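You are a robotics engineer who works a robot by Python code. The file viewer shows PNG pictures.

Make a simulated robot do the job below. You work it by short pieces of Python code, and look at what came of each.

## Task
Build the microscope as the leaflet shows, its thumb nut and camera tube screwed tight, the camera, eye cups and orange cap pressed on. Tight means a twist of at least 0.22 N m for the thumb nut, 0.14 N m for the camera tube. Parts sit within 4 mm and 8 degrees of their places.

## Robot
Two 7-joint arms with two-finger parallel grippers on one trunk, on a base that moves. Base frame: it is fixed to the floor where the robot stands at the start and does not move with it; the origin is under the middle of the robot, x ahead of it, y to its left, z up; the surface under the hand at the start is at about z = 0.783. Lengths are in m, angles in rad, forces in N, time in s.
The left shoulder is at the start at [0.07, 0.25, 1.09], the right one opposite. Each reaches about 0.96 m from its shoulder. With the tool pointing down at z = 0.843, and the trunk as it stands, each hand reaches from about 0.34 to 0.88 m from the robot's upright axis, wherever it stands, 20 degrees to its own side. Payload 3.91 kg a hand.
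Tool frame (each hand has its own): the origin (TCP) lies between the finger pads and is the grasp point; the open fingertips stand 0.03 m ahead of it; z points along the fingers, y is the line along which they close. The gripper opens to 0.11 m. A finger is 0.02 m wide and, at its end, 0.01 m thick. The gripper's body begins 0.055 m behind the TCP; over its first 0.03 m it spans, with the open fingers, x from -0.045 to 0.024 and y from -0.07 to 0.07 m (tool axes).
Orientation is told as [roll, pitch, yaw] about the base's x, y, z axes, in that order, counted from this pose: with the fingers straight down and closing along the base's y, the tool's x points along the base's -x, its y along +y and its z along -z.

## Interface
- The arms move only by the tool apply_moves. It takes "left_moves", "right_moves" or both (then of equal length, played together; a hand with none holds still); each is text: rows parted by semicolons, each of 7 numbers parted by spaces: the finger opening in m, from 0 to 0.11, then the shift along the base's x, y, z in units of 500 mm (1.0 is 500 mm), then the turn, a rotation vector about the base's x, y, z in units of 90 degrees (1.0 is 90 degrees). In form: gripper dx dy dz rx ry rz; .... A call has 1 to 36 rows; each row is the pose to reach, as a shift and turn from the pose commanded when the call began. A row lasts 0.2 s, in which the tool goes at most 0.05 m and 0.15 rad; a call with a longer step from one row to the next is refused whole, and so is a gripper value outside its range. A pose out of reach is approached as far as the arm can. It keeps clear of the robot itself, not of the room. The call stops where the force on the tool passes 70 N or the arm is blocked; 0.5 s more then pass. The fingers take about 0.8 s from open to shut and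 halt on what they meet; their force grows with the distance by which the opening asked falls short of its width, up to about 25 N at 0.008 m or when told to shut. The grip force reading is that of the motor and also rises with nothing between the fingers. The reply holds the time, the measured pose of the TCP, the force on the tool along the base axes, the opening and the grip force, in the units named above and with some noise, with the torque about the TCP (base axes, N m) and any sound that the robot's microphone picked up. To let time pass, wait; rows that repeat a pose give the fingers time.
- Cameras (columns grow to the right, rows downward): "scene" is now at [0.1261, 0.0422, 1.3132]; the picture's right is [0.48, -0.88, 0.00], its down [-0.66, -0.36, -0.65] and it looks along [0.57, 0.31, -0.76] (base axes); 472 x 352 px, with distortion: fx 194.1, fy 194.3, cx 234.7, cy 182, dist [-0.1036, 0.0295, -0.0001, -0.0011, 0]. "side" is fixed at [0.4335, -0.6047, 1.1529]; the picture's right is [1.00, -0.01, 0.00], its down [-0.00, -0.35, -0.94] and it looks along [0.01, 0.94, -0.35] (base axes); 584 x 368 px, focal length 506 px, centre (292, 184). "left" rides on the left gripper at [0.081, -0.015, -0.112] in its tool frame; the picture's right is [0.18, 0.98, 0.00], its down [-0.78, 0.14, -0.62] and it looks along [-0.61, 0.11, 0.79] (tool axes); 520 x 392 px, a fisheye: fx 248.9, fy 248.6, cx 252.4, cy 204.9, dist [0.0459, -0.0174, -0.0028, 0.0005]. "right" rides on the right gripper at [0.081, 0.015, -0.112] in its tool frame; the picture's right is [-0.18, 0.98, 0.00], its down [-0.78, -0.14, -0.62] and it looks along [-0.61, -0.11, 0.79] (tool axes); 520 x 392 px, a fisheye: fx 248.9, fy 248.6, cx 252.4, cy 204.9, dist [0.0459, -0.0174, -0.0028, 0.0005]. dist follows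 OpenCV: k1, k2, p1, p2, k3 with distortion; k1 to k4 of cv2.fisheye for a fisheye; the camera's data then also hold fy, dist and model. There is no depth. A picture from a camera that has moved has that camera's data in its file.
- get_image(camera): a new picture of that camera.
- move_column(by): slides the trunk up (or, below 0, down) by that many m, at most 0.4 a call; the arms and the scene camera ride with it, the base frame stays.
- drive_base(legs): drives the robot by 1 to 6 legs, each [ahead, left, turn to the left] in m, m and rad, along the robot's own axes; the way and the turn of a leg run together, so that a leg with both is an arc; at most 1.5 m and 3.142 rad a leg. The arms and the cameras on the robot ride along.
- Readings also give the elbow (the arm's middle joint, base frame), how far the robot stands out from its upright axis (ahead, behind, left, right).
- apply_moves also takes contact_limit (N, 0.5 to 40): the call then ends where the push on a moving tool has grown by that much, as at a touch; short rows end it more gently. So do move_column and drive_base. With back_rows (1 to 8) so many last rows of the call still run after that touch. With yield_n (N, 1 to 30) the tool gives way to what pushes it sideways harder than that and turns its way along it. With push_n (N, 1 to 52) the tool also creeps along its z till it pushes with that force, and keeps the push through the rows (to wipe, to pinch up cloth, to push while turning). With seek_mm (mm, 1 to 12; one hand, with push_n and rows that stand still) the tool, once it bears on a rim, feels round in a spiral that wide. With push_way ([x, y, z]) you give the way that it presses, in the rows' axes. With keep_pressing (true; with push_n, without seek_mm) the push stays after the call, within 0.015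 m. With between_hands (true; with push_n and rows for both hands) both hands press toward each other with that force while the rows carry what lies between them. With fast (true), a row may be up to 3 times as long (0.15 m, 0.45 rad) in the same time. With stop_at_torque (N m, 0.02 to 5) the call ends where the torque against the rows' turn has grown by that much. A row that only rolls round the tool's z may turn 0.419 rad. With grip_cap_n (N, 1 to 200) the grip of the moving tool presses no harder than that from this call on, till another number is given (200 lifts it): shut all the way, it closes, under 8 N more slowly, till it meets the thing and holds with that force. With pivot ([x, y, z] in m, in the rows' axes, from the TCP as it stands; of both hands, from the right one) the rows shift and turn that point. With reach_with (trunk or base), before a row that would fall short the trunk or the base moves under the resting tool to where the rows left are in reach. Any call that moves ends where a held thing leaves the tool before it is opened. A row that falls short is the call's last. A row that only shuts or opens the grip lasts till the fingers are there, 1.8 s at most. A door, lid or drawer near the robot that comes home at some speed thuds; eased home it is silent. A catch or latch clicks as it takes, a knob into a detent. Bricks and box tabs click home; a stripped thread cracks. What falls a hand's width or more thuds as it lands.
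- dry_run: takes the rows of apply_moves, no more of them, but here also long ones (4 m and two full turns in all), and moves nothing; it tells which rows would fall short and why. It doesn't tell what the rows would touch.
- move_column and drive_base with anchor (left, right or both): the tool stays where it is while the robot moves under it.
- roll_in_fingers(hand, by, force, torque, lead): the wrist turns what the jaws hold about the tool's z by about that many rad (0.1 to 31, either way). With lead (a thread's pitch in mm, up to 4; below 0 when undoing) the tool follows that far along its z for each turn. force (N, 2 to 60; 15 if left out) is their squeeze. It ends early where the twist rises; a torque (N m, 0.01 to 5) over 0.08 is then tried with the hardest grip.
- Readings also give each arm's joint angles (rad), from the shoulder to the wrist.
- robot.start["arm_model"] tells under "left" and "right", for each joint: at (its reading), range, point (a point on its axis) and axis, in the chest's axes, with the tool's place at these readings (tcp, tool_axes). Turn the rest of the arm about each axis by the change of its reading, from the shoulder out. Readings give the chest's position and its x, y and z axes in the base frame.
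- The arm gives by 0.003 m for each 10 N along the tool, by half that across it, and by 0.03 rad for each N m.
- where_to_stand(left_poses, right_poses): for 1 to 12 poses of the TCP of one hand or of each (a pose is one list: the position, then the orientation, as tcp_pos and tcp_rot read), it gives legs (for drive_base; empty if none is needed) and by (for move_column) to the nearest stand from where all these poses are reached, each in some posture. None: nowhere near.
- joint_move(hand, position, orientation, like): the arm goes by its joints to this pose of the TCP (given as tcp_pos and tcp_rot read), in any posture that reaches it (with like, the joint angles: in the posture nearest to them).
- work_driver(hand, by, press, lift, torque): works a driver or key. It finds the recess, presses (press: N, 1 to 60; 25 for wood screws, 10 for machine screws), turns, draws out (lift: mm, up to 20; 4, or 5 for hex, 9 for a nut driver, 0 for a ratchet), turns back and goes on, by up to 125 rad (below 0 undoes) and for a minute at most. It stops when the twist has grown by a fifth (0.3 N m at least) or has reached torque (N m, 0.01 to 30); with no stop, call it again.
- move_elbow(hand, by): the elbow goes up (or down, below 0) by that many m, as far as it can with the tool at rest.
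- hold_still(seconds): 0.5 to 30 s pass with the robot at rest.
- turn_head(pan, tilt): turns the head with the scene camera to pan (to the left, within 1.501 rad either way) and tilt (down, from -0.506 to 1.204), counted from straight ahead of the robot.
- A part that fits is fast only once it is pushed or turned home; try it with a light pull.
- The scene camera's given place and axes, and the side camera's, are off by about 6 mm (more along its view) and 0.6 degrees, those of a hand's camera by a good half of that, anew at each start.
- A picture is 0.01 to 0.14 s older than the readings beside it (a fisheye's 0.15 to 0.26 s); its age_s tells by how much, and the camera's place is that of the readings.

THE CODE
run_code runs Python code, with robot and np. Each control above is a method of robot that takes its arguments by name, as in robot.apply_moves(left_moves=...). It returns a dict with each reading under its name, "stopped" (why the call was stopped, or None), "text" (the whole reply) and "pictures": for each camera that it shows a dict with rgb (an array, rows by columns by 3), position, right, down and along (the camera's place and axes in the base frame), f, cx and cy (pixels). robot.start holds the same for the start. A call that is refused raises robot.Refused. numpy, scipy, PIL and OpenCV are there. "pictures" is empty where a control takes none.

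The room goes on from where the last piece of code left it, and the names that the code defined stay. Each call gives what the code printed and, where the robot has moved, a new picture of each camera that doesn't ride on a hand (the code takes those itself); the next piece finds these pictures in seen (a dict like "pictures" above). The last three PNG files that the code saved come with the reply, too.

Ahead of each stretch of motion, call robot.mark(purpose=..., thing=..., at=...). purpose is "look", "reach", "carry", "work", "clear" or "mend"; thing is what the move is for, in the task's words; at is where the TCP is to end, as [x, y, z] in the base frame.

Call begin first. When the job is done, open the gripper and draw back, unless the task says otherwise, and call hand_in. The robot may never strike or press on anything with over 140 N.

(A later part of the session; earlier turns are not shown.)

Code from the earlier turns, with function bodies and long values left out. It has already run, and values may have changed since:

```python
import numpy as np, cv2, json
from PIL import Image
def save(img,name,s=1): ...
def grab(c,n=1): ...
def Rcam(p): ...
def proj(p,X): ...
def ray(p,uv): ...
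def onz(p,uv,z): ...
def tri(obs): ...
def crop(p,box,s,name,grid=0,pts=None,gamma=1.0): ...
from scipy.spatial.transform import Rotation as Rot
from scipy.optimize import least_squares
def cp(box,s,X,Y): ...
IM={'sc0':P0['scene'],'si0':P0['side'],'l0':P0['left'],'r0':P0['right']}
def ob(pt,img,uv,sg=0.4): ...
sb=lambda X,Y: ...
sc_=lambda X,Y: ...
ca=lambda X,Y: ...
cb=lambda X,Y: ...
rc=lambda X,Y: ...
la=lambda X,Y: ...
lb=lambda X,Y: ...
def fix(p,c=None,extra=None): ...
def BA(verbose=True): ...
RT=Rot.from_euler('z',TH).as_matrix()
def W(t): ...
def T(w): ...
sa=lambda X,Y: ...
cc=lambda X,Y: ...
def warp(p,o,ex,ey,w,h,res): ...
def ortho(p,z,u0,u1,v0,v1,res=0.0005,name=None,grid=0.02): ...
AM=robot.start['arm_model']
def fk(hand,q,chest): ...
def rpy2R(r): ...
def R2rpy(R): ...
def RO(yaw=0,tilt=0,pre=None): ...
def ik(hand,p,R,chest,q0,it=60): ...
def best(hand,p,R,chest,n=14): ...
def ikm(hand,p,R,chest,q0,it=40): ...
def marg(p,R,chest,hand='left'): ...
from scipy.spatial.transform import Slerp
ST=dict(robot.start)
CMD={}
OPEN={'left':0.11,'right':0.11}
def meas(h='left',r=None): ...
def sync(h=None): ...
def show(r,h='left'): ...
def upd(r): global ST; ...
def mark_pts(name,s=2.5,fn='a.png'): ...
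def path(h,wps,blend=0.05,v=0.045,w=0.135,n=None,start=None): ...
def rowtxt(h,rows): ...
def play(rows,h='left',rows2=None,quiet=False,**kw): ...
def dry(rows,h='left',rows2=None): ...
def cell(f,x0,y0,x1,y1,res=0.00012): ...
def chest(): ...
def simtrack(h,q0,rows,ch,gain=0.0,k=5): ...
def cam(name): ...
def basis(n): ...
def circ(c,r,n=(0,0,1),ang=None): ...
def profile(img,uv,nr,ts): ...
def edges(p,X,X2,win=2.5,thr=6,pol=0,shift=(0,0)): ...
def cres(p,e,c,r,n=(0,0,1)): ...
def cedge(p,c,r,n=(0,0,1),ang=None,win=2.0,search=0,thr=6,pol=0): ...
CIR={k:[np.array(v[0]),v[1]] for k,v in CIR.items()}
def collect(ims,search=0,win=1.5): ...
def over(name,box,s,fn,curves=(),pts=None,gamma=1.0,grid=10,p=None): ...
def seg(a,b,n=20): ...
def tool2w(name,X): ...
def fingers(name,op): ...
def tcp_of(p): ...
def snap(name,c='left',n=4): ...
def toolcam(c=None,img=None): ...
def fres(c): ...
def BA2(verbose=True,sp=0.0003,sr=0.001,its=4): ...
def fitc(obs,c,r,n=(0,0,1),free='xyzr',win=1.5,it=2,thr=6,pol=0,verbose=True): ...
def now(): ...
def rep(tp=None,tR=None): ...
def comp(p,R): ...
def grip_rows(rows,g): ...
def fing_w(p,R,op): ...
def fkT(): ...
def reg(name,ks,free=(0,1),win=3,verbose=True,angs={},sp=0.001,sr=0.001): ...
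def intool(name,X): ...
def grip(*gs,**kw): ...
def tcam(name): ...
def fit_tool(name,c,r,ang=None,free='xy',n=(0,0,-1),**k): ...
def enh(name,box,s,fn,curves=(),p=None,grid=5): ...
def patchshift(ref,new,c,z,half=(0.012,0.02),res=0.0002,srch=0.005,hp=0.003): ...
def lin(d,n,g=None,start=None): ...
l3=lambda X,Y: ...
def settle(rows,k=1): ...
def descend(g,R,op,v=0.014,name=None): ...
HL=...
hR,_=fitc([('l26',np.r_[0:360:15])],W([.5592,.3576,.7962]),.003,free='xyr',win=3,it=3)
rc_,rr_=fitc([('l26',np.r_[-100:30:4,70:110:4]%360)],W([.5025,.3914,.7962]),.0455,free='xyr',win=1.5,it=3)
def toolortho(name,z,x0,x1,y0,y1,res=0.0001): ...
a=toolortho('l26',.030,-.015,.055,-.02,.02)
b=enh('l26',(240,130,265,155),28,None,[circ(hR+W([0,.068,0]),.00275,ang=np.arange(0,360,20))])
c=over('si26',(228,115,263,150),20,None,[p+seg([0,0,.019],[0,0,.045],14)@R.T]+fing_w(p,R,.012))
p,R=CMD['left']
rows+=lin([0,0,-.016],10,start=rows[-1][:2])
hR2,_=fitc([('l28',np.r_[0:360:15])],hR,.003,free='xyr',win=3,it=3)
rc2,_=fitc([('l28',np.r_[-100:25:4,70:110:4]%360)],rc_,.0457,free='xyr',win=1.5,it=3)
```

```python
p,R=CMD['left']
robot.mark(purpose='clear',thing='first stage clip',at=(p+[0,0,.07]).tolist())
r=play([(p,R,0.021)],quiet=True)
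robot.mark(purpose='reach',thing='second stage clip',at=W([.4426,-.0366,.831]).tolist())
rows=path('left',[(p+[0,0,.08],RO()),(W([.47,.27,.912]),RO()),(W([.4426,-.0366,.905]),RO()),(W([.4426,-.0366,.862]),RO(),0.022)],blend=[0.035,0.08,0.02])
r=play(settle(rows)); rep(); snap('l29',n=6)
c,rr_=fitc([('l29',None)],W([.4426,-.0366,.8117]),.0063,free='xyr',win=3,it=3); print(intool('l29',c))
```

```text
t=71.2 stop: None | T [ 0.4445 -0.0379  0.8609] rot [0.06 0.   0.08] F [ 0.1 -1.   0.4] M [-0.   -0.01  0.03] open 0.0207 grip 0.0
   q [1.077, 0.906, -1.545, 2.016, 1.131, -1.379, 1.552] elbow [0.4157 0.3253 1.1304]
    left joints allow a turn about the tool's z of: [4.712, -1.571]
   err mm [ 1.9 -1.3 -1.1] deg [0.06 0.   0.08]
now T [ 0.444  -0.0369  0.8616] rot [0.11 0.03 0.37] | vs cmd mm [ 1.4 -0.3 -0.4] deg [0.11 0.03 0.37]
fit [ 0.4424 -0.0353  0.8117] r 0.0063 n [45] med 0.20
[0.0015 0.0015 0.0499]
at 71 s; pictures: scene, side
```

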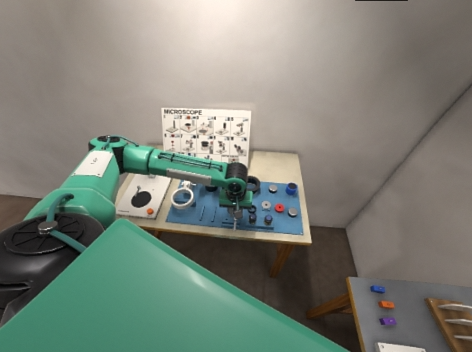

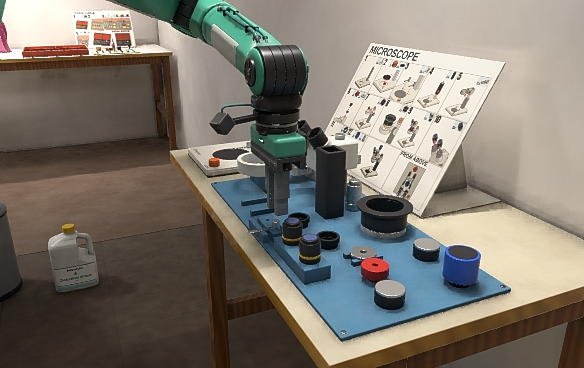

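```python
descend(W([.4418,-.0358,.8327]),RO(),0.0207,name='l30')
c,rr_=fitc([('l30',None)],W([.4426,-.0366,.8117]),.0063,free='xyr',win=3,it=3); o=intool('l30',c); print(o)
if abs(o[1])<0.0012 and abs(o[0])<0.003:
    r=grip(0.0155,0.0075); snap('l31')
    cT,_=fit_tool('l31',[o[0],0,o[2]],.0063,np.r_[-60:61:8,130:230:8],'xy',win=2)
    Image.fromarray(toolortho('l31',.031,-.015,.055,-.02,.02)).save('a.png')
```

```text
t=72.7 stop: None | T [ 0.4413 -0.036   0.8305] rot [0.06 0.   0.08] F [-0.8  0.9 -0.3] M [ 0.03  0.01 -0.02] open 0.0207 grip 0.0
   q [1.03, 0.894, -1.562, 1.977, 1.084, -1.335, 1.545] elbow [0.4106 0.3233 1.1181]
    left joints allow a turn about the tool's z of: [4.712, -1.571]
   err mm [-0.5 -0.2 -2.2] deg [0.06 0.   0.08]
now T [ 0.4414 -0.0352  0.8319] rot [0.15 0.03 0.26] | vs cmd mm [-0.4  0.6 -0.8] deg [0.15 0.03 0.26]
fit [ 0.4419 -0.0362  0.8117] r 0.0064 n [45] med 0.19
[-0.0006 -0.0011  0.0202]
t=73.8 stop: None | T [ 0.4418 -0.0363  0.831 ] rot [0.06 0.11 0.08] F [ 2.2 -0.2  1.9] M [ 0.01 -0.01 -0.01] open 0.0119 grip 13.9
   q [1.03, 0.89, -1.56, 1.976, 1.087, -1.337, 1.545] elbow [0.4106 0.3233 1.1181]
    left_mean force: [-0.09, -0.34, 0.03] / right_mean force: [-0.22, -0.02, -0.16] / left joints allow a turn about the tool's z of: [4.712, -1.571]
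   err mm [ 0.  -0.5 -1.7] deg [0.06 0.11 0.08]
tool [-0.77  0.28 20.2 ] r 6.30
at 74 s; pictures: scene, side, a.png
```

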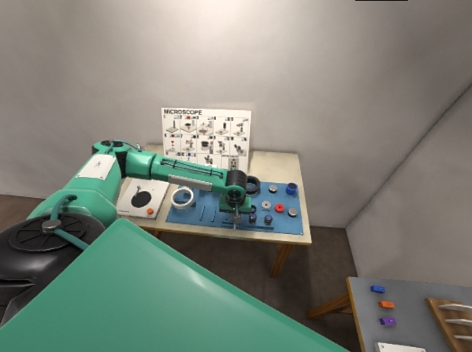

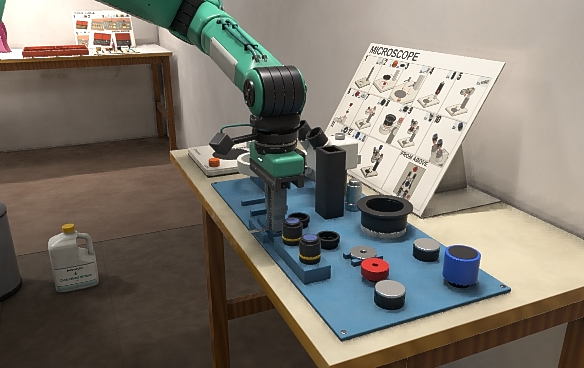

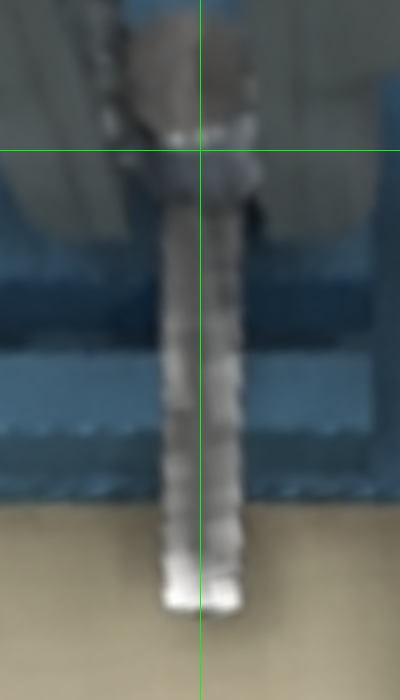

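```python
def path(h,wps,blend=0.05,v=0.045,w=0.135,n=None,start=None,slow=(0.02,0.008),slow0=None):
    p0,Rs=start or CMD[h]; K=[(np.array(p0),Rs,OPEN[h])]
    for wp in wps:
        K.append((np.array(wp[0],float),wp[1] if wp[1] is not None else K[-1][1],wp[2] if len(wp)>2 and wp[2] is not None else K[-1][2]))
    Ps=np.array([k[0] for k in K]); Rs=Rot.from_matrix(np.array([k[1] for k in K])); G=np.array([k[2] for k in K])
    L=np.linalg.norm(np.diff(Ps,axis=0),axis=1)
    sl=Slerp(np.arange(len(K)),Rs)
    ts=np.linspace(0,len(K)-1,400*(len(K)-1)+1)
    Pd=np.stack([np.interp(ts,np.arange(len(K)),Ps[:,i]) for i in range(3)],1)
    bl=blend if np.ndim(blend) else [blend]*len(K)
    for i in range(1,len(K)-1):
        b=bl[i-1]
        if L[i-1]<1e-4 or L[i]<1e-4 or b<=0: continue
        a=min(b/L[i-1],0.5); c=min(b/L[i],0.5)
        A=Ps[i]+(Ps[i-1]-Ps[i])*a; C=Ps[i]+(Ps[i+1]-Ps[i])*c
        m=(ts>=i-a)&(ts<=i+c); u=np.where(ts[m]<i,0.5+0.5*(ts[m]-i)/a,0.5+0.5*(ts[m]-i)/c)[:,None]
        Pd[m]=(1-u)**2*A+2*u*(1-u)*Ps[i]+u*u*C
    Rd=sl(ts); dl=np.linalg.norm(np.diff(Pd,axis=0),axis=1); sl_=np.cumsum(dl); vv=np.full(len(dl),v)
    if slow: vv=np.minimum(vv,slow[1]+np.maximum(0,sl_[-1]-sl_-slow[0]*0.5)*0.7)
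    if slow0: vv=np.minimum(vv,slow0[1]+np.maximum(0,sl_-slow0[0])*0.7)
    ds=np.maximum(dl/vv,(Rd[1:]*Rd[:-1].inv()).magnitude()/w)+1e-9
    S=np.concatenate([[0],np.cumsum(ds)]); tot=S[-1]
    def prof(N):
        vel=np.minimum(1,np.minimum(np.arange(1,N+1)/(2. if slow0 else 3.),np.arange(N,0,-1)/(2. if slow else 3.))); return np.cumsum(vel)/vel.sum()*tot
    N=n or max(1,int(np.ceil(tot))); sv=prof(N)
    if n is None:
        while np.diff(np.concatenate([[0],sv])).max()>1.0: N+=1; sv=prof(N)
    tt=np.clip(np.interp(sv,S,ts),0,len(K)-1); tt[-1]=len(K)-1
    return [(np.array([np.interp(t,ts,Pd[:,i]) for i in range(3)]),sl(t).as_matrix(),float(np.interp(t,np.arange(len(K)),G))) for t in tt]
HR=W([.5593,.357,.7962])
robot.mark(purpose='carry',thing='second stage clip',at=(HR+[0,0,.033]).tolist())
p,R=CMD['left']
rows=path('left',[(p+[0,0,.085],R),(W([.47,.25,.915]),R),(W([.5586,.357,.905]),R),(W([.5586,.357,.843]),R)],blend=[0.04,0.07,0.025],slow0=(.01,.015))
print(len(rows))
r=play(settle(rows)); rep(); snap('l32',n=8)
rc2,_=fitc([('l32',np.r_[-110:-75:4,-25:110:4]%360)],rc_,.0457,free='xyr',win=2.5,it=3)
print('pin',T(tool2w('l32',[-.0007,0,.042])[0]),'hole',T(rc2)+[.0562,-.034,0])
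over('l32',(150,30,420,230),5,'a.png',[circ(rc2,.0457)],gamma=.9);
```

```text
17
t=78.3 stop: None | T [0.5578 0.3561 0.8435] rot [ 0.11 -0.17  0.13] F [-0.2 -0.5 -0.5] M [ 0.01 -0.01  0.04] open 0.0119 grip 14.2
   q [0.913, 1.518, -1.473, 1.606, 1.508, -1.009, 0.506] elbow [0.2717 0.4912 1.2319]
    left joints allow a turn about the tool's z of: [3.491, -2.443]
   err mm [-0.8 -0.9  0.5] deg [ 0.11 -0.17  0.13]
now T [0.5578 0.3573 0.8443] rot [ 0.01 -0.26  0.19] | vs cmd mm [-0.8  0.3  1.3] deg [ 0.01 -0.26  0.19]
fit [0.5022 0.3903 0.7962] r 0.0457 n [40] med 0.11
pin [0.5587 0.3573 0.8023] hole [0.5584 0.3563 0.7962]
at 78 s; pictures: scene, side, a.png
```

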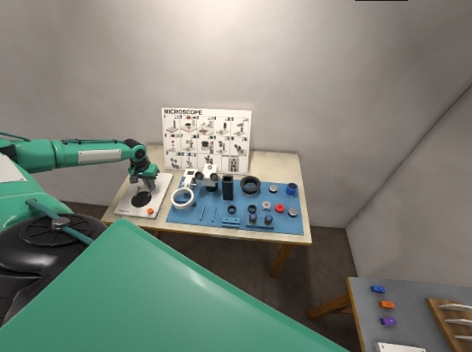

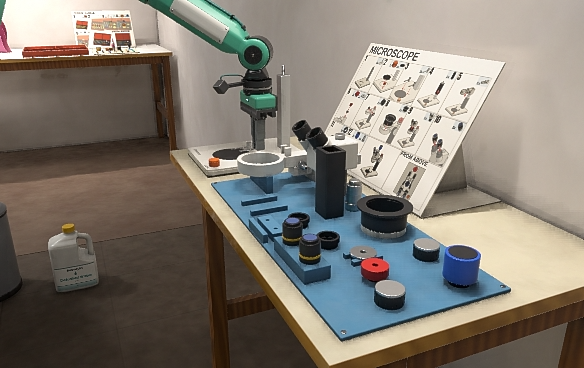

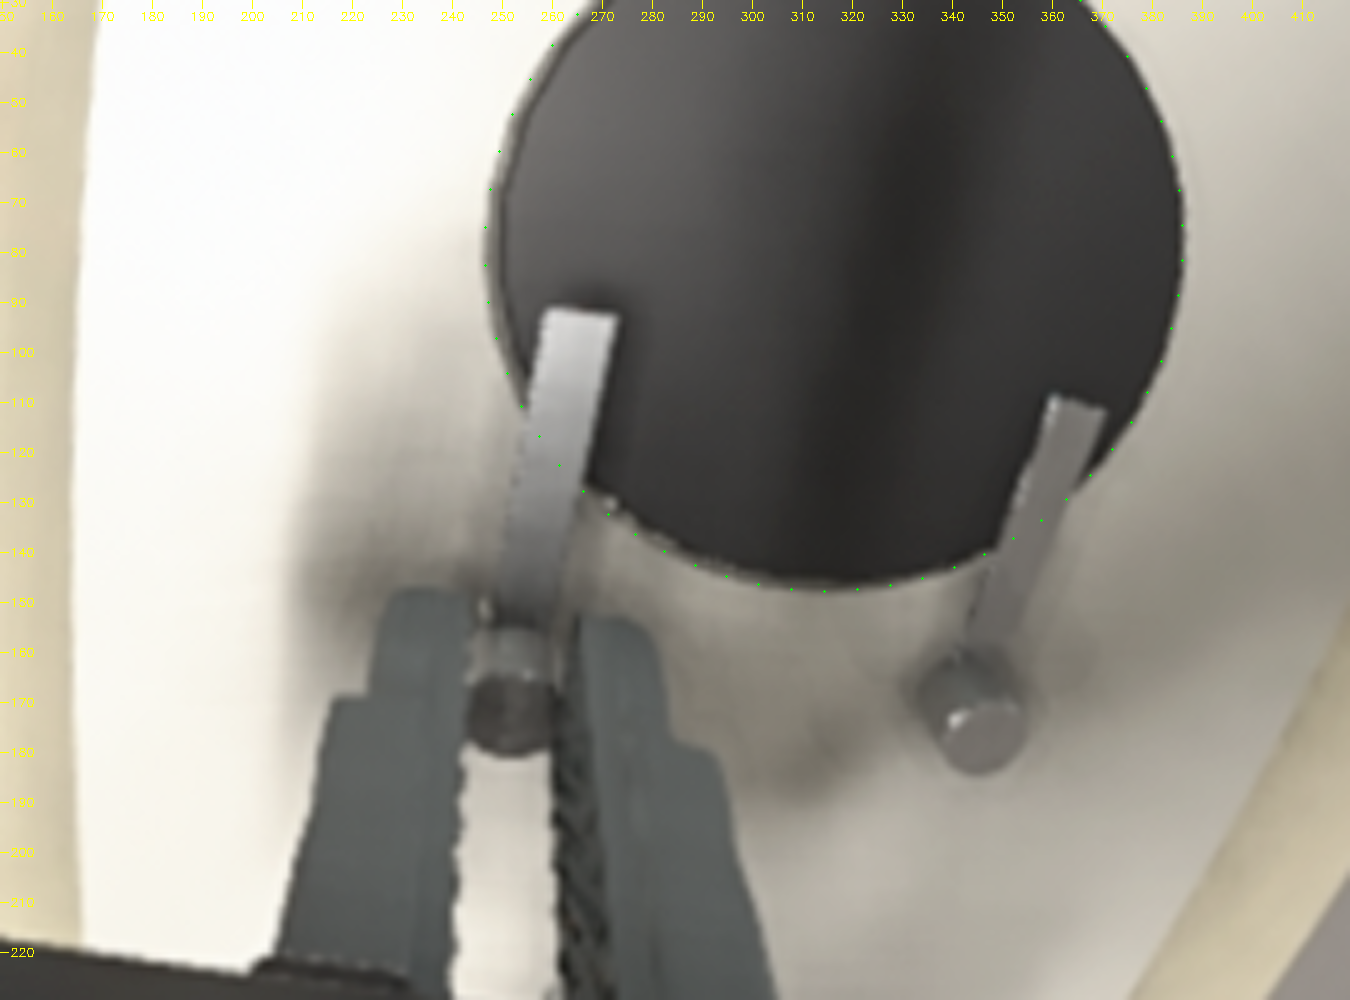

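```python
robot.mark(purpose='work',thing='second stage clip',at=(HR+[0,0,.033]).tolist())
rows=lin(W([-.0002,-.0007,-.001]),1); rows+=lin([0,0,-.017],10,start=rows[-1][:2])
r=play(rows,contact_limit=3); rep(); snap('l33',n=8)
rc2,_=fitc([('l33',np.r_[-110:-75:4,-25:110:4]%360)],rc_,.0457,free='xyr',win=2.5,it=3)
print('pin',T(tool2w('l33',[-.0007,0,.042])[0]),'hole',T(rc2)+[.0562,-.034,0])
ortho(cam('l33'),.798,.47,.59,.32,.46,.00015,'a.png',0.01);
```

```text
t=80.8 stop: stopped in row 10 (left hand): the force on the tool changed by as much as was asked; the commanded pose now lies on the row's line, as far along as the tool got | T [0.5572 0.3574 0.8295] rot [ 0.11 -0.23  0.08] F [-0.4 -0.4  0.9] M [ 0.   -0.02  0.  ] open 0.0119 grip 15.0
   q [0.895, 1.499, -1.482, 1.581, 1.504, -0.983, 0.504] elbow [0.2731 0.4884 1.2268]
    left joints allow a turn about the tool's z of: [3.491, -2.443] / stopped in row 10 (left hand): the force on the tool changed by as much as was asked; the commanded pose now lies on the row's line, as far along as the tool got
   err mm [-1.2  1.1  4.5] deg [ 0.11 -0.23  0.08]
now T [0.5578 0.3586 0.8295] rot [ 0.05 -0.24  0.14] | vs cmd mm [ 0.6  1.2 -0. ] deg [-0.07 -0.01  0.06]
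fit [0.5025 0.3926 0.7962] r 0.0454 n [40] med 0.14
pin [0.5586 0.3586 0.7875] hole [0.5587 0.3586 0.7962]
at 81 s; pictures: scene, side, a.png
```

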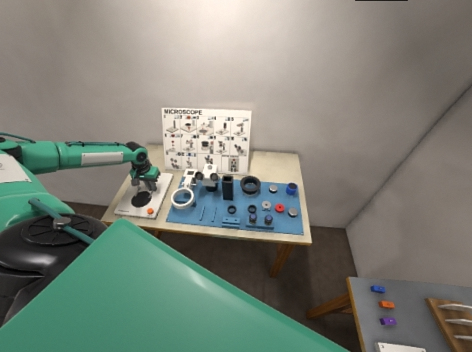

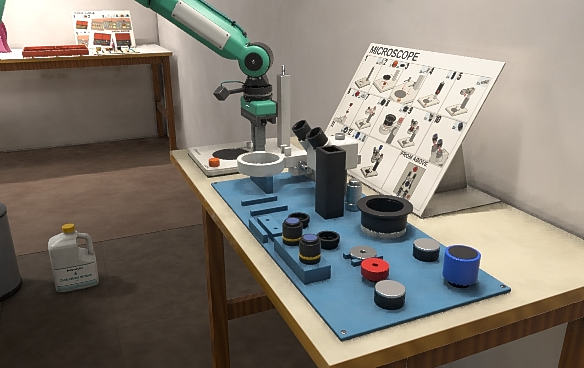

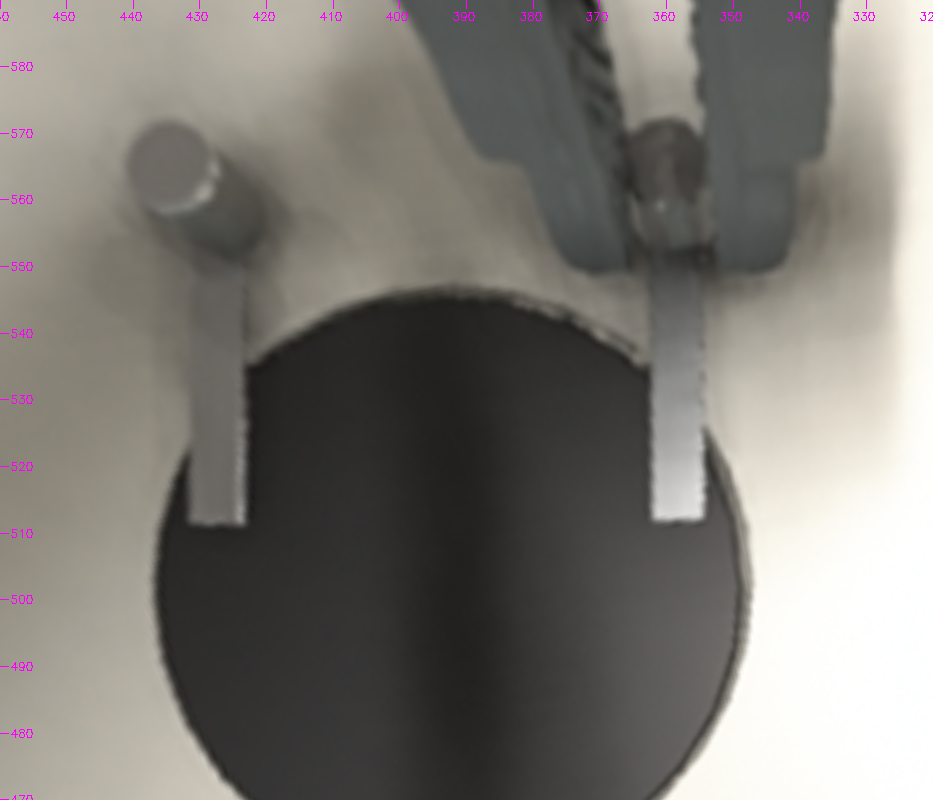

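```python
def rect(x):
    c=np.array(x[:3]); Rz=RT@Rot.from_euler('z',x[5]).as_matrix(); a,b=x[3]/2,x[4]/2
    C=[W(c)+Rz@[sa*a,sb*b,0] for sa,sb in((-1,-1),(-1,1),(1,1),(1,-1))]
    return [(C[i],C[(i+1)%4]) for i in range(4)]   # front, left, back, right
def lres(p,e,A,B):
    d=ray(p,e); o=np.array(p['position']); n=np.cross(A-o,B-o); n/=np.linalg.norm(n); return d@n*p['f']
def ledge(p,A,B,win=2,n=10,thr=4,pol=0):
    X=A+np.linspace(.15,.85,n)[:,None]*(B-A); e,ok=edges(p,X,X+(B-A)*.01,win,thr,pol); return e[ok]
def fitr(obs,x,free=(0,1,2,3,4,5),win=2.5,it=3,verbose=True,thr=4):
    x=np.array(x,float); free=list(free); ps=[(cam(o) if isinstance(o,str) else o,s) for o,s in obs]
    for i in range(it):
        L=rect(x); E=[(p,k,ledge(p,*L[k],win if i==0 else 1.3,thr=thr)) for p,s in ps for k in s]
        def f(d):
            y=x.copy(); y[free]+=d*np.array([.001]*5+[.03])[free]; L=rect(y)
            return np.concatenate([lres(p,e,*L[k]) for p,k,e in E if len(e)]+[d*.02])
        s=least_squares(f,np.zeros(len(free)),loss='cauchy',f_scale=.4); x[free]+=s.x*np.array([.001]*5+[.03])[free]
    if verbose: print('rect',x[:5],'yaw %.1f'%np.degrees(x[5]),'med %.2f'%np.median(np.abs(s.fun)))
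    return x
def rc4(x,n=14): return [seg(a,b,n) for a,b in rect(x)]
A4=(0,1,2,3)
slO=fitr([('l3',A4),('l4',A4),('r0',A4),('r1',A4),('l1',A4),('si0',A4)],[.5625,.009,.903,.037,.042,0])
slI=fitr([('l3',A4),('l4',A4),('r0',A4),('r1',A4),('l1',A4)],[.5625,.009,.903,.025,.030,0])
col=fitr([('l0',A4),('l1',A4),('l3',A4),('l4',(0,1,3))],[.637,.392,.976,.023,.028,0])
caI=fitr([('l1',A4),('l3',A4),('r0',A4),('r1',A4),('sc0',A4)],[.637,.191,.846,.025,.030,0],win=3)
caO=fitr([('l1',(1,2,3)),('l3',(1,2,3)),('r0',(1,2,3)),('r1',(1,2,3))],[.637,.191,.846,.05,.056,0],win=3)
def auto(n,X,half,s,curves,gamma=1):
    u,v=proj(cam(n),X)[0].astype(int); u=np.clip(u,half,IM[n]['rgb'].shape[1]-half); v=np.clip(v,half,IM[n]['rgb'].shape[0]-half); return over(n,(u-half,v-half,u+half,v+half),s,None,curves,gamma=gamma)
Image.fromarray(np.vstack([np.hstack([auto(n,W(slO[:3]),24,8,rc4(slO)+rc4(slI),.7) for n in('l3','l4','r0','si0')]),np.hstack([auto(n,W(col[:3]),24,8,rc4(col)) for n in('l0','l1','l3','si0')]),np.hstack([auto(n,W(caI[:3]),24,8,rc4(caI)+rc4(caO)) for n in('l1','l3','r0','l0')])])).save('a.png')
```

```text
rect [0.5644 0.0093 0.9037 0.038  0.0442] yaw -0.6 med 0.11
rect [0.5644 0.0093 0.9036 0.0246 0.0306] yaw -0.3 med 0.10
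rect [0.6363 0.3916 0.9761 0.0219 0.0284] yaw -1.0 med 0.25
rect [0.6373 0.191  0.8427 0.0236 0.0295] yaw 0.0 med 0.11
rect [0.6378 0.1909 0.8423 0.0504 0.0572] yaw 0.1 med 0.17
at 81 s; pictures: a.png
```

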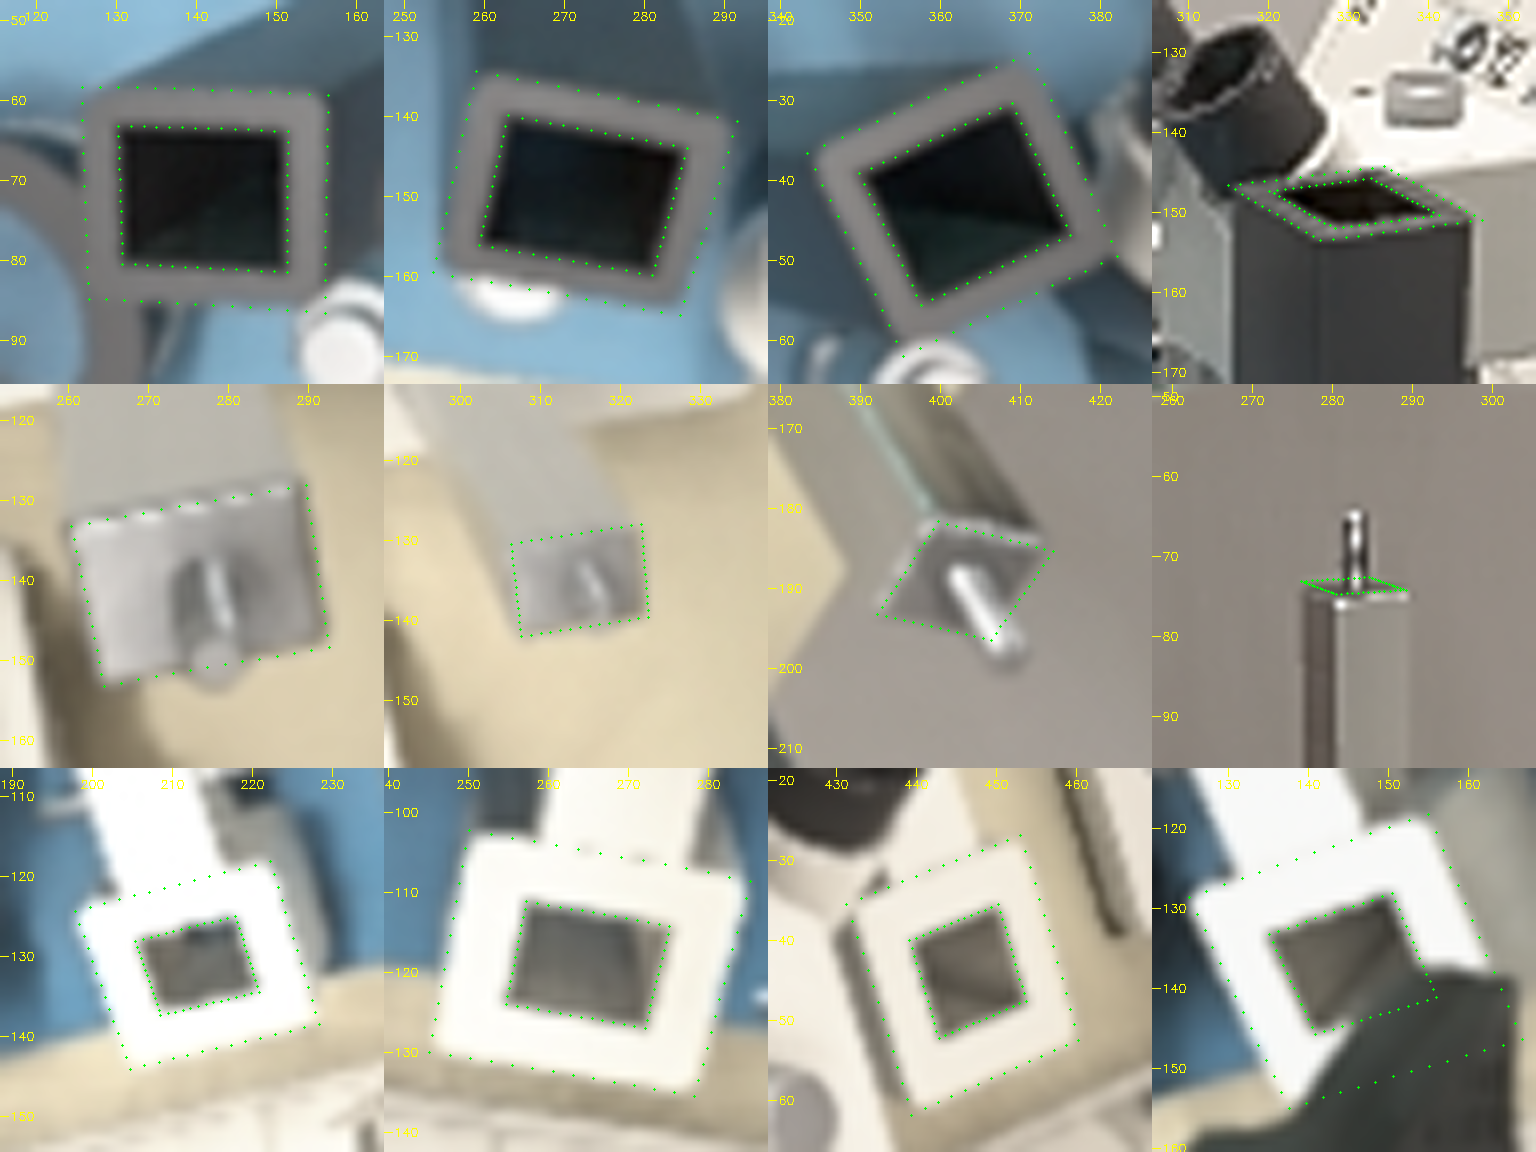

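```python
def boxpts(lo,hi,d=0.008):
    g=[np.linspace(lo[i],hi[i],max(2,int(np.ceil((hi[i]-lo[i])/d))+1)) for i in range(3)]
    P=np.stack(np.meshgrid(*g,indexing='ij'),-1).reshape(-1,3)
    m=np.any(np.isclose(P,lo)|np.isclose(P,hi),1); return P[m]
def cylpts(r,z0,z1,c=(0,0)):
    return np.array([[c[0]+r*np.cos(t),c[1]+r*np.sin(t),z] for z in np.arange(z0,z1+1e-6,.01) for t in np.linspace(0,2*np.pi,28,endpoint=False)])
HB={'body':np.vstack([boxpts([-.045,-.07,-.085],[.024,.07,-.055],.005),boxpts([-.047,-.072,-.112],[.027,.072,-.075]),cylpts(.047,-.235,-.11)]),
    'cam':np.vstack([boxpts([.066,-.04,-.148],[.116,.008,-.10]),boxpts([.04,-.022,-.15],[.08,-.002,-.125])])}
def handpts(op):
    f=[]
    for s in(1,-1):
        y=op/2
        for lo,hi in(([-.01,y,.013],[.01,y+.01,.03]),([-.01,y,-.055],[.01,y+.017,.013])):
            P=boxpts(lo,hi,.004); P[:,1]*=s; f.append(P)
    return dict(HB,fing=np.vstack(f))
def sdbox(c,h,R=np.eye(3)):
    c=np.array(c);h=np.array(h)
    def f(P):
        q=np.abs((P-c)@R)-h; return np.linalg.norm(np.maximum(q,0),axis=1)+np.minimum(q.max(1),0)
    return f
def sdcyl(a,b,r):
    a=np.array(a,float);b=np.array(b,float);L=np.linalg.norm(b-a);n=(b-a)/L
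    def f(P):
        t=(P-a)@n; d=np.stack([np.linalg.norm(P-a-t[:,None]*n,axis=1)-r,np.abs(t-L/2)-L/2],1); return np.linalg.norm(np.maximum(d,0),axis=1)+np.minimum(d.max(1),0)
    return f
def bx(u0,u1,v0,v1,z0,z1): return sdbox([(u0+u1)/2,(v0+v1)/2,(z0+z1)/2],[(u1-u0)/2,(v1-v0)/2,(z1-z0)/2])
def vc(u,v,z0,z1,r): return sdcyl([u,v,z0],[u,v,z1],r)
tl=np.radians(35); TD=np.array([-np.sin(tl),0,np.cos(tl)])
def headobs(d):
    d=np.array(d); return [bx(.565+d[0],.652+d[0],.056+d[1],.13+d[1],.785+d[2],.897+d[2]),vc(.627+d[0],.093+d[1],.89+d[2],.903+d[2],.011)]+[sdcyl(np.array([.5566,v,.9207])+d,np.array([.5566,v,.9207])+d-TD*.06,.018) for v in(.0616,.1237)]
def carobs(d):
    d=np.array(d); return [vc(.502+d[0],.191+d[1],.824+d[2],.8435+d[2],.0475),bx(.545+d[0],.615+d[0],.175+d[1],.207+d[1],.80+d[2],.8435+d[2]),bx(.612+d[0],.663+d[0],.162+d[1],.22+d[1],.785+d[2],.8435+d[2]),bx(.55+d[0],.568+d[0],.175+d[1],.207+d[1],.84+d[2],.86+d[2])]
OB={'table':[bx(.37,.95,-.34,.53,.7,.7855)],'base':[bx(.417,.667,.296,.486,.78,.7962)],'column':[bx(.626,.649,.377,.405,.79,.976),vc(.6375,.391,.97,.997,.004)],
'leaflet':[sdbox([.779,.142,.913],[.003,.212,.153],Rot.from_euler('y',29.4,degrees=True).as_matrix())],'wall':[bx(.96,1.2,-1,1,0,2)],
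'head':headobs([0,0,0]),'carrier':carobs([0,0,0]),'sleeve':[bx(.5454,.5834,-.0128,.0314,.785,.9036)],'tube':[vc(.613,.010,.785,.84,.0135)],'light':[vc(.617,-.0836,.785,.828,.0456)],
'cam':[vc(.617,-.2686,.785,.832,.0225)],'knobA':[vc(.5041,-.2682,.785,.805,.019)],'knobB':[vc(.6219,-.1892,.785,.805,.019)],'nut':[vc(.5174,-.2134,.785,.806,.019)],'washer':[vc(.5325,-.1586,.785,.796,.02)],
'epL':[vc(.4429,-.1036,.785,.8403,.015)],'epR':[vc(.4428,-.1633,.785,.8403,.015)],'eph':[bx(.424,.462,-.189,-.078,.785,.804)],'cupL':[vc(.491,-.016,.785,.80,.018)],'cupR':[vc(.504,-.10,.785,.80,.018)],
'cap':[vc(.441,.322,.79,.811,.012)],'clips':[vc(.559,v,.79,.81,.0065) for v in(.357,.425)],'csup':[bx(.495,.509,.14,.245,.785,.824)]}
def check(rows,held=None,skip=(),lim=0.02,sim=True):
    Q=simtrack('left',ST['left_joint angles'],rows,chest(),0.012) if sim else None
    res={}; prev=(CMD['left'][0],CMD['left'][1],OPEN['left'])
    for i,(p,R,g) in enumerate(rows):
        for s in(.33,.67,1):
            pp=prev[0]+(p-prev[0])*s; RR=Slerp([0,1],Rot.from_matrix([prev[1],R]))(s).as_matrix()
            H=handpts(max(g,ST['left_opening']) if held is not None else g)
            if held is not None: H['held']=held
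            G={k:(T(pp+v@RR.T),0) for k,v in H.items()}
            if sim and s==1:
                pts=fk('left',Q[i],chest())[2]; G['arm']=(T(np.vstack([seg(pts[3],pts[5]),seg(pts[1],pts[3])])),.055)
            for k,(Pt,rad) in G.items():
                for o,fs in OB.items():
                    if o in skip: continue
                    d=min(f(Pt).min() for f in fs)-rad
                    if d<res.get((k,o),(lim,0))[0]: res[(k,o)]=(d,i)
        prev=(p,R,g)
    print(len(rows),'rows; near:',{'%s-%s'%k:(round(float(v[0])*1000,1),v[1]) for k,v in res.items()})
    if sim:
        l=np.array(AM['left']['range']); m=np.minimum(Q-l[:,0],l[:,1]-Q); print('  q end',Q[-1].round(2),'min margin',m.min(0).round(2))
    return Q
RS=RO(-90,-38); GS=W([.5644,.0093,.8836]); gS=GS-RS[:,2]*.015
p,R=CMD['left']
rowsA=path('left',[(p+W([-.005,0,.07]),RO(),0.03),(W([.52,.24,1.0]),RO(-15,-5),0.05),(gS+[0,0,.125],RS,0.054),(gS+[0,0,.05],RS,0.054)],blend=[.03,.07,.03],slow0=(.01,.015))
rowsA=[(p,R,0.021)]+rowsA
check(rowsA+path('left',[(gS,RS,0.054)],start=rowsA[-1][:2]),skip=('clips',)); d=dry(rowsA)
```

```text
28 rows; near: {'fing-table': (13.9, 0), 'fing-base': (3.2, 0), 'fing-sleeve': (-3.5, 24), 'fing-head': (17.2, 23)}
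  q end [ 1.46  0.61 -1.98  1.53  1.36 -1.75 -0.19] min margin [1.45 0.98 0.59 0.59 1.34 0.   2.46]
23 rows: every row is in reach
at 81 s; pictures: scene, side
```

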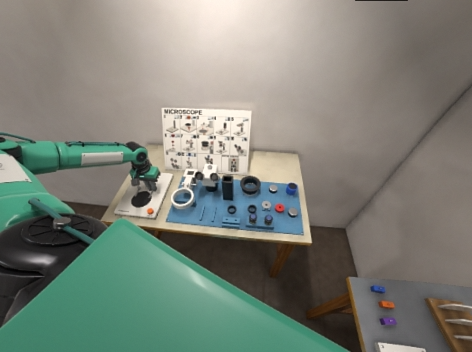

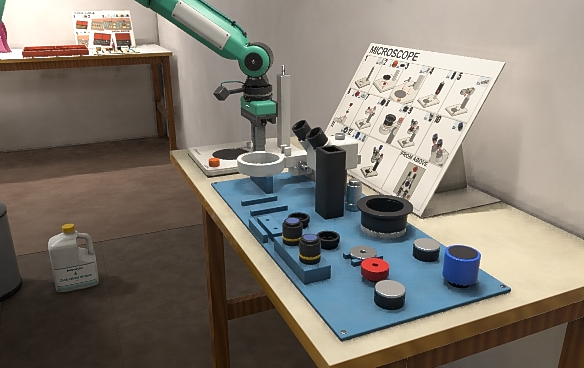

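```python
_path=path
def path(h,wps,start=None,**k):
    if start is not None and len(start)>2:
        o=OPEN[h]; OPEN[h]=start[2]
        try: return _path(h,wps,start=start[:2],**k)
        finally: OPEN[h]=o
    return _path(h,wps,start=start,**k)
def P_(wps,start=None,**k): return path('left',wps,start=start,**k)
p,R=CMD['left']
rowsA=[(p,R,0.021)]
rowsA+=P_([(p+W([-.005,0,.07]),RO(),0.03),(W([.52,.24,.985]),RO(-15,-5),0.05),(gS+[0,0,.10],RS,0.054),(gS+[0,0,.045],RS,0.054)],blend=[.03,.07,.025],slow0=(.01,.015),start=rowsA[-1])
rowsB=P_([(gS,RS,0.054)],start=rowsA[-1],v=.015)
Q=check(rowsA+rowsB,skip=('clips',)); print(Q[:,5].round(2))
dS=W([.6375-.5644,.3912-.0093,.7962-.785])
rowsC=P_([(gS+[0,0,.17],RS),(gS+dS+W([-.02,-.12,.22]),RS),(gS+dS+[0,0,.215],RS),(gS+dS,RS)],start=rowsB[-1])
Q=simtrack('left',ST['left_joint angles'],rowsA+rowsB+rowsC,chest(),0.012)[len(rowsA+rowsB):]; print(Q[::2].round(2))
d=dry((rowsA+rowsB+rowsC)[1::2])
```

```text
28 rows; near: {'fing-table': (13.9, 0), 'fing-base': (3.2, 0), 'fing-sleeve': (8.0, 24), 'fing-head': (17.4, 27)}
  q end [ 1.44  0.61 -1.95  1.53  1.35 -1.77 -0.19] min margin [1.5  0.98 0.62 0.6  1.34 0.   2.46]
[-0.98 -0.99 -1.03 -1.1  -1.21 -1.31 -1.41 -1.51 -1.61 -1.7  -1.78 -1.85 -1.9  -1.95 -1.98 -2.   -2.01 -2.   -1.95 -1.92 -1.89 -1.88 -1.86 -1.84 -1.81 -1.79
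 -1.78 -1.77]
[[ 1.47  0.62 -1.95  1.55  1.36 -1.78 -0.19]
 [ 1.6   0.66 -1.94  1.63  1.45 -1.87 -0.2 ]
 [ 1.76  0.72 -1.95  1.7   1.53 -1.95 -0.25]
 [ 1.87  0.89 -2.03  1.75  1.48 -1.94 -0.39]
 [ 1.97  1.05 -2.11  1.76  1.39 -1.93 -0.57]
 [ 2.06  1.2  -2.16  1.71  1.28 -1.92 -0.77]
 [ 2.1   1.32 -2.19  1.62  1.16 -1.86 -0.97]
 [ 1.97  1.33 -2.23  1.57  1.13 -1.69 -0.93]
 [ 1.78  1.27 -2.25  1.51  1.14 -1.51 -0.83]
 [ 1.68  1.24 -2.24  1.47  1.14 -1.44 -0.8 ]
 [ 1.63  1.23 -2.21  1.45  1.13 -1.43 -0.79]]
24 rows: every row is in reach
at 81 s; pictures: scene, side
```

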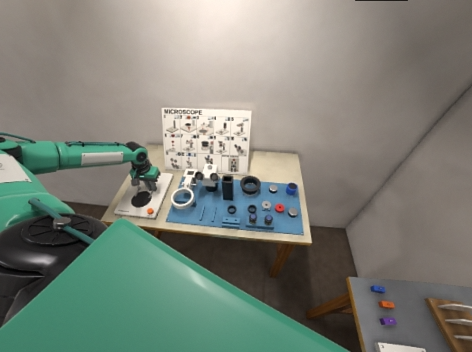

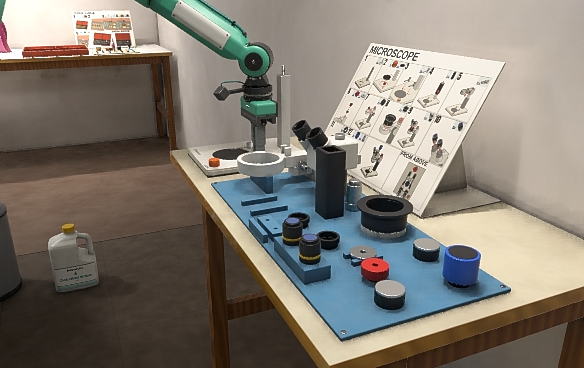

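```python
robot.mark(purpose='clear',thing='second stage clip',at=(p+[0,0,.07]).tolist())
r=play(rowsA[:1],quiet=True)
robot.mark(purpose='reach',thing='sleeve',at=gS.tolist())
r=play(settle(rowsA[1:])); rep(); snap('l34',n=6)
sO=fitr([('l34',A4)],slO,free=(0,1,5)); sI=fitr([('l34',A4)],slI,free=(0,1,5))
over('l34',(100,60,420,260),4.5,'a.png',rc4(sO)+rc4(sI)+[circ(*CIR[k]) for k in('lightI','lightO','nutH','washer','epL','epR')],gamma=.8);
```

```text
t=86.4 stop: None | T [ 0.5647 -0.0008  0.9404] rot [ -0.23  38.1  -90.28] F [ 0.1 -0.3 -0.4] M [ 0.   -0.02  0.  ] open 0.0533 grip 0.0
   q [1.578, 0.628, -2.012, 1.607, 1.44, -1.787, -0.178] elbow [0.479  0.2101 1.2487]
    left joints allow a turn about the tool's z of: [2.793, -3.142]
   err mm [ 0.3 -0.9 -0. ] deg [ 0.1   0.18 -0.14]
now T [ 0.5644 -0.0004  0.9422] rot [ -0.2   38.24 -90.03] | vs cmd mm [-0.  -0.4  1.7] deg [0.24 0.15 0.1 ]
rect [0.564  0.0107 0.9037 0.038  0.0442] yaw 0.8 med 0.21
rect [0.5644 0.01   0.9036 0.0246 0.0306] yaw 1.0 med 0.22
at 86 s; pictures: scene, side, a.png
```

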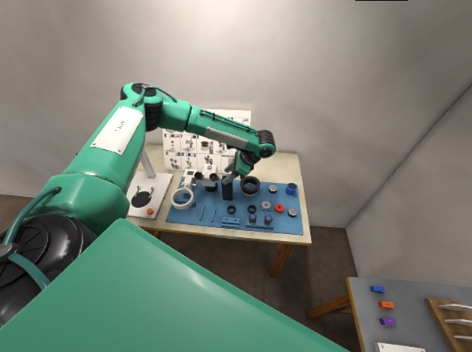

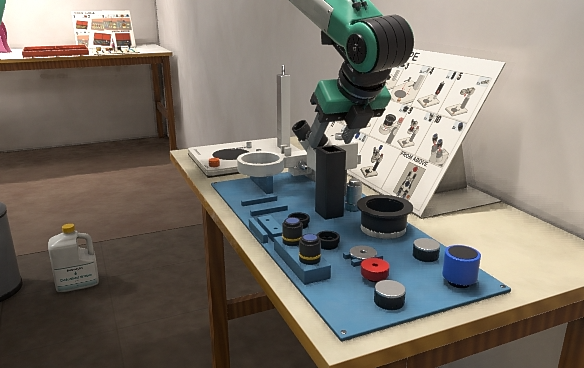

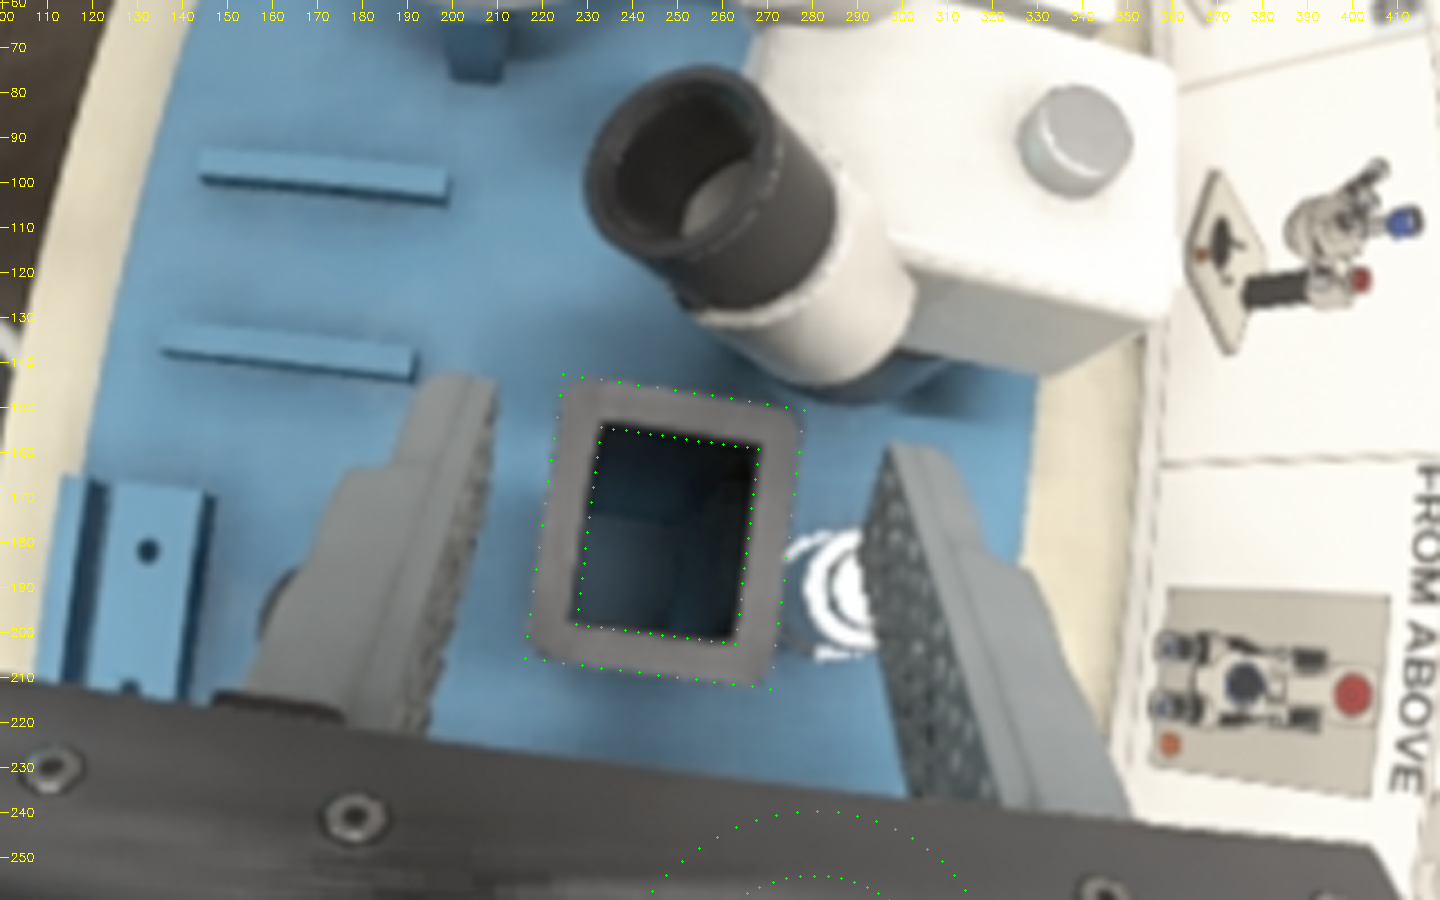

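```python
descend(gS+W([0,.0007,0]),RS,0.050,v=.018,name='l35')
sO=fitr([('l35',A4)],slO,free=(0,1,2,5)); sI=fitr([('l35',A4)],sO*[1,1,1,0,0,1]+[0,0,0,.0255,.0315,0],free=(0,1,3,4,5)); o=intool('l35',W(sI[:3])); print(o)
if abs(o[1])<0.0018:
    r=grip(0.042,0.030); snap('l36',n=8); rep()
    sO=fitr([('l36',(1,3))],sO,free=(1,5)); sI=fitr([('l36',A4)],sI,free=(0,1,5)); print(intool('l36',W(sI[:3])))
    over('l36',(180,110,330,240),8,'a.png',rc4(sO)+rc4(sI)+rc4(sI-[0,0,.1186,0,0,0]),gamma=.6);
```

```text
t=88.2 stop: None | T [ 0.5646 -0.0004  0.8981] rot [ -0.52  38.16 -90.11] F [0.6 0.2 0.5] M [-0.03 -0.04  0.01] open 0.0502 grip 0.0
   q [1.506, 0.599, -2.035, 1.545, 1.403, -1.724, -0.178] elbow [0.4783 0.1994 1.2277]
    left joints allow a turn about the tool's z of: [2.793, -3.142]
   err mm [ 0.2 -1.2  2.7] deg [0.16 0.41 0.21]
now T [0.5641 0.0006 0.8985] rot [ -0.51  38.23 -90.27] | vs cmd mm [-0.3 -0.1  3.1] deg [0.23 0.4  0.04]
rect [0.5628 0.0109 0.9048 0.038  0.0442] yaw 0.3 med 0.23
rect [0.5625 0.0107 0.9048 0.0261 0.0318] yaw 0.1 med 0.09
[ 0.0118 -0.0016  0.0013]
t=89.4 stop: None | T [0.5646 0.0006 0.8962] rot [  0.06  38.27 -89.88] F [-0.2 -0.7  0.3] M [ 0.07  0.   -0.02] open 0.0377 grip 24.5
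   q [1.506, 0.597, -2.037, 1.546, 1.398, -1.724, -0.171] elbow [0.4791 0.1966 1.2263]
    left_mean force: [0.14, -0.1, 0.07] / right_mean force: [-0.36, -0.07, -0.06] / left joints allow a turn about the tool's z of: [2.793, -3.142]
   err mm [ 0.2 -0.1  0.8] deg [ 0.27 -0.04  0.09]
now T [ 0.5661 -0.0006  0.8968] rot [  0.02  38.32 -89.86] | vs cmd mm [ 1.7 -1.4  1.4] deg [ 0.32 -0.02  0.13]
rect [0.5628 0.0093 0.9048 0.038  0.0442] yaw -0.5 med 0.43
rect [0.5625 0.0091 0.9048 0.0261 0.0318] yaw 1.1 med 0.18
[ 0.0126 -0.0036 -0.0003]
at 89 s; pictures: scene, side, a.png
```

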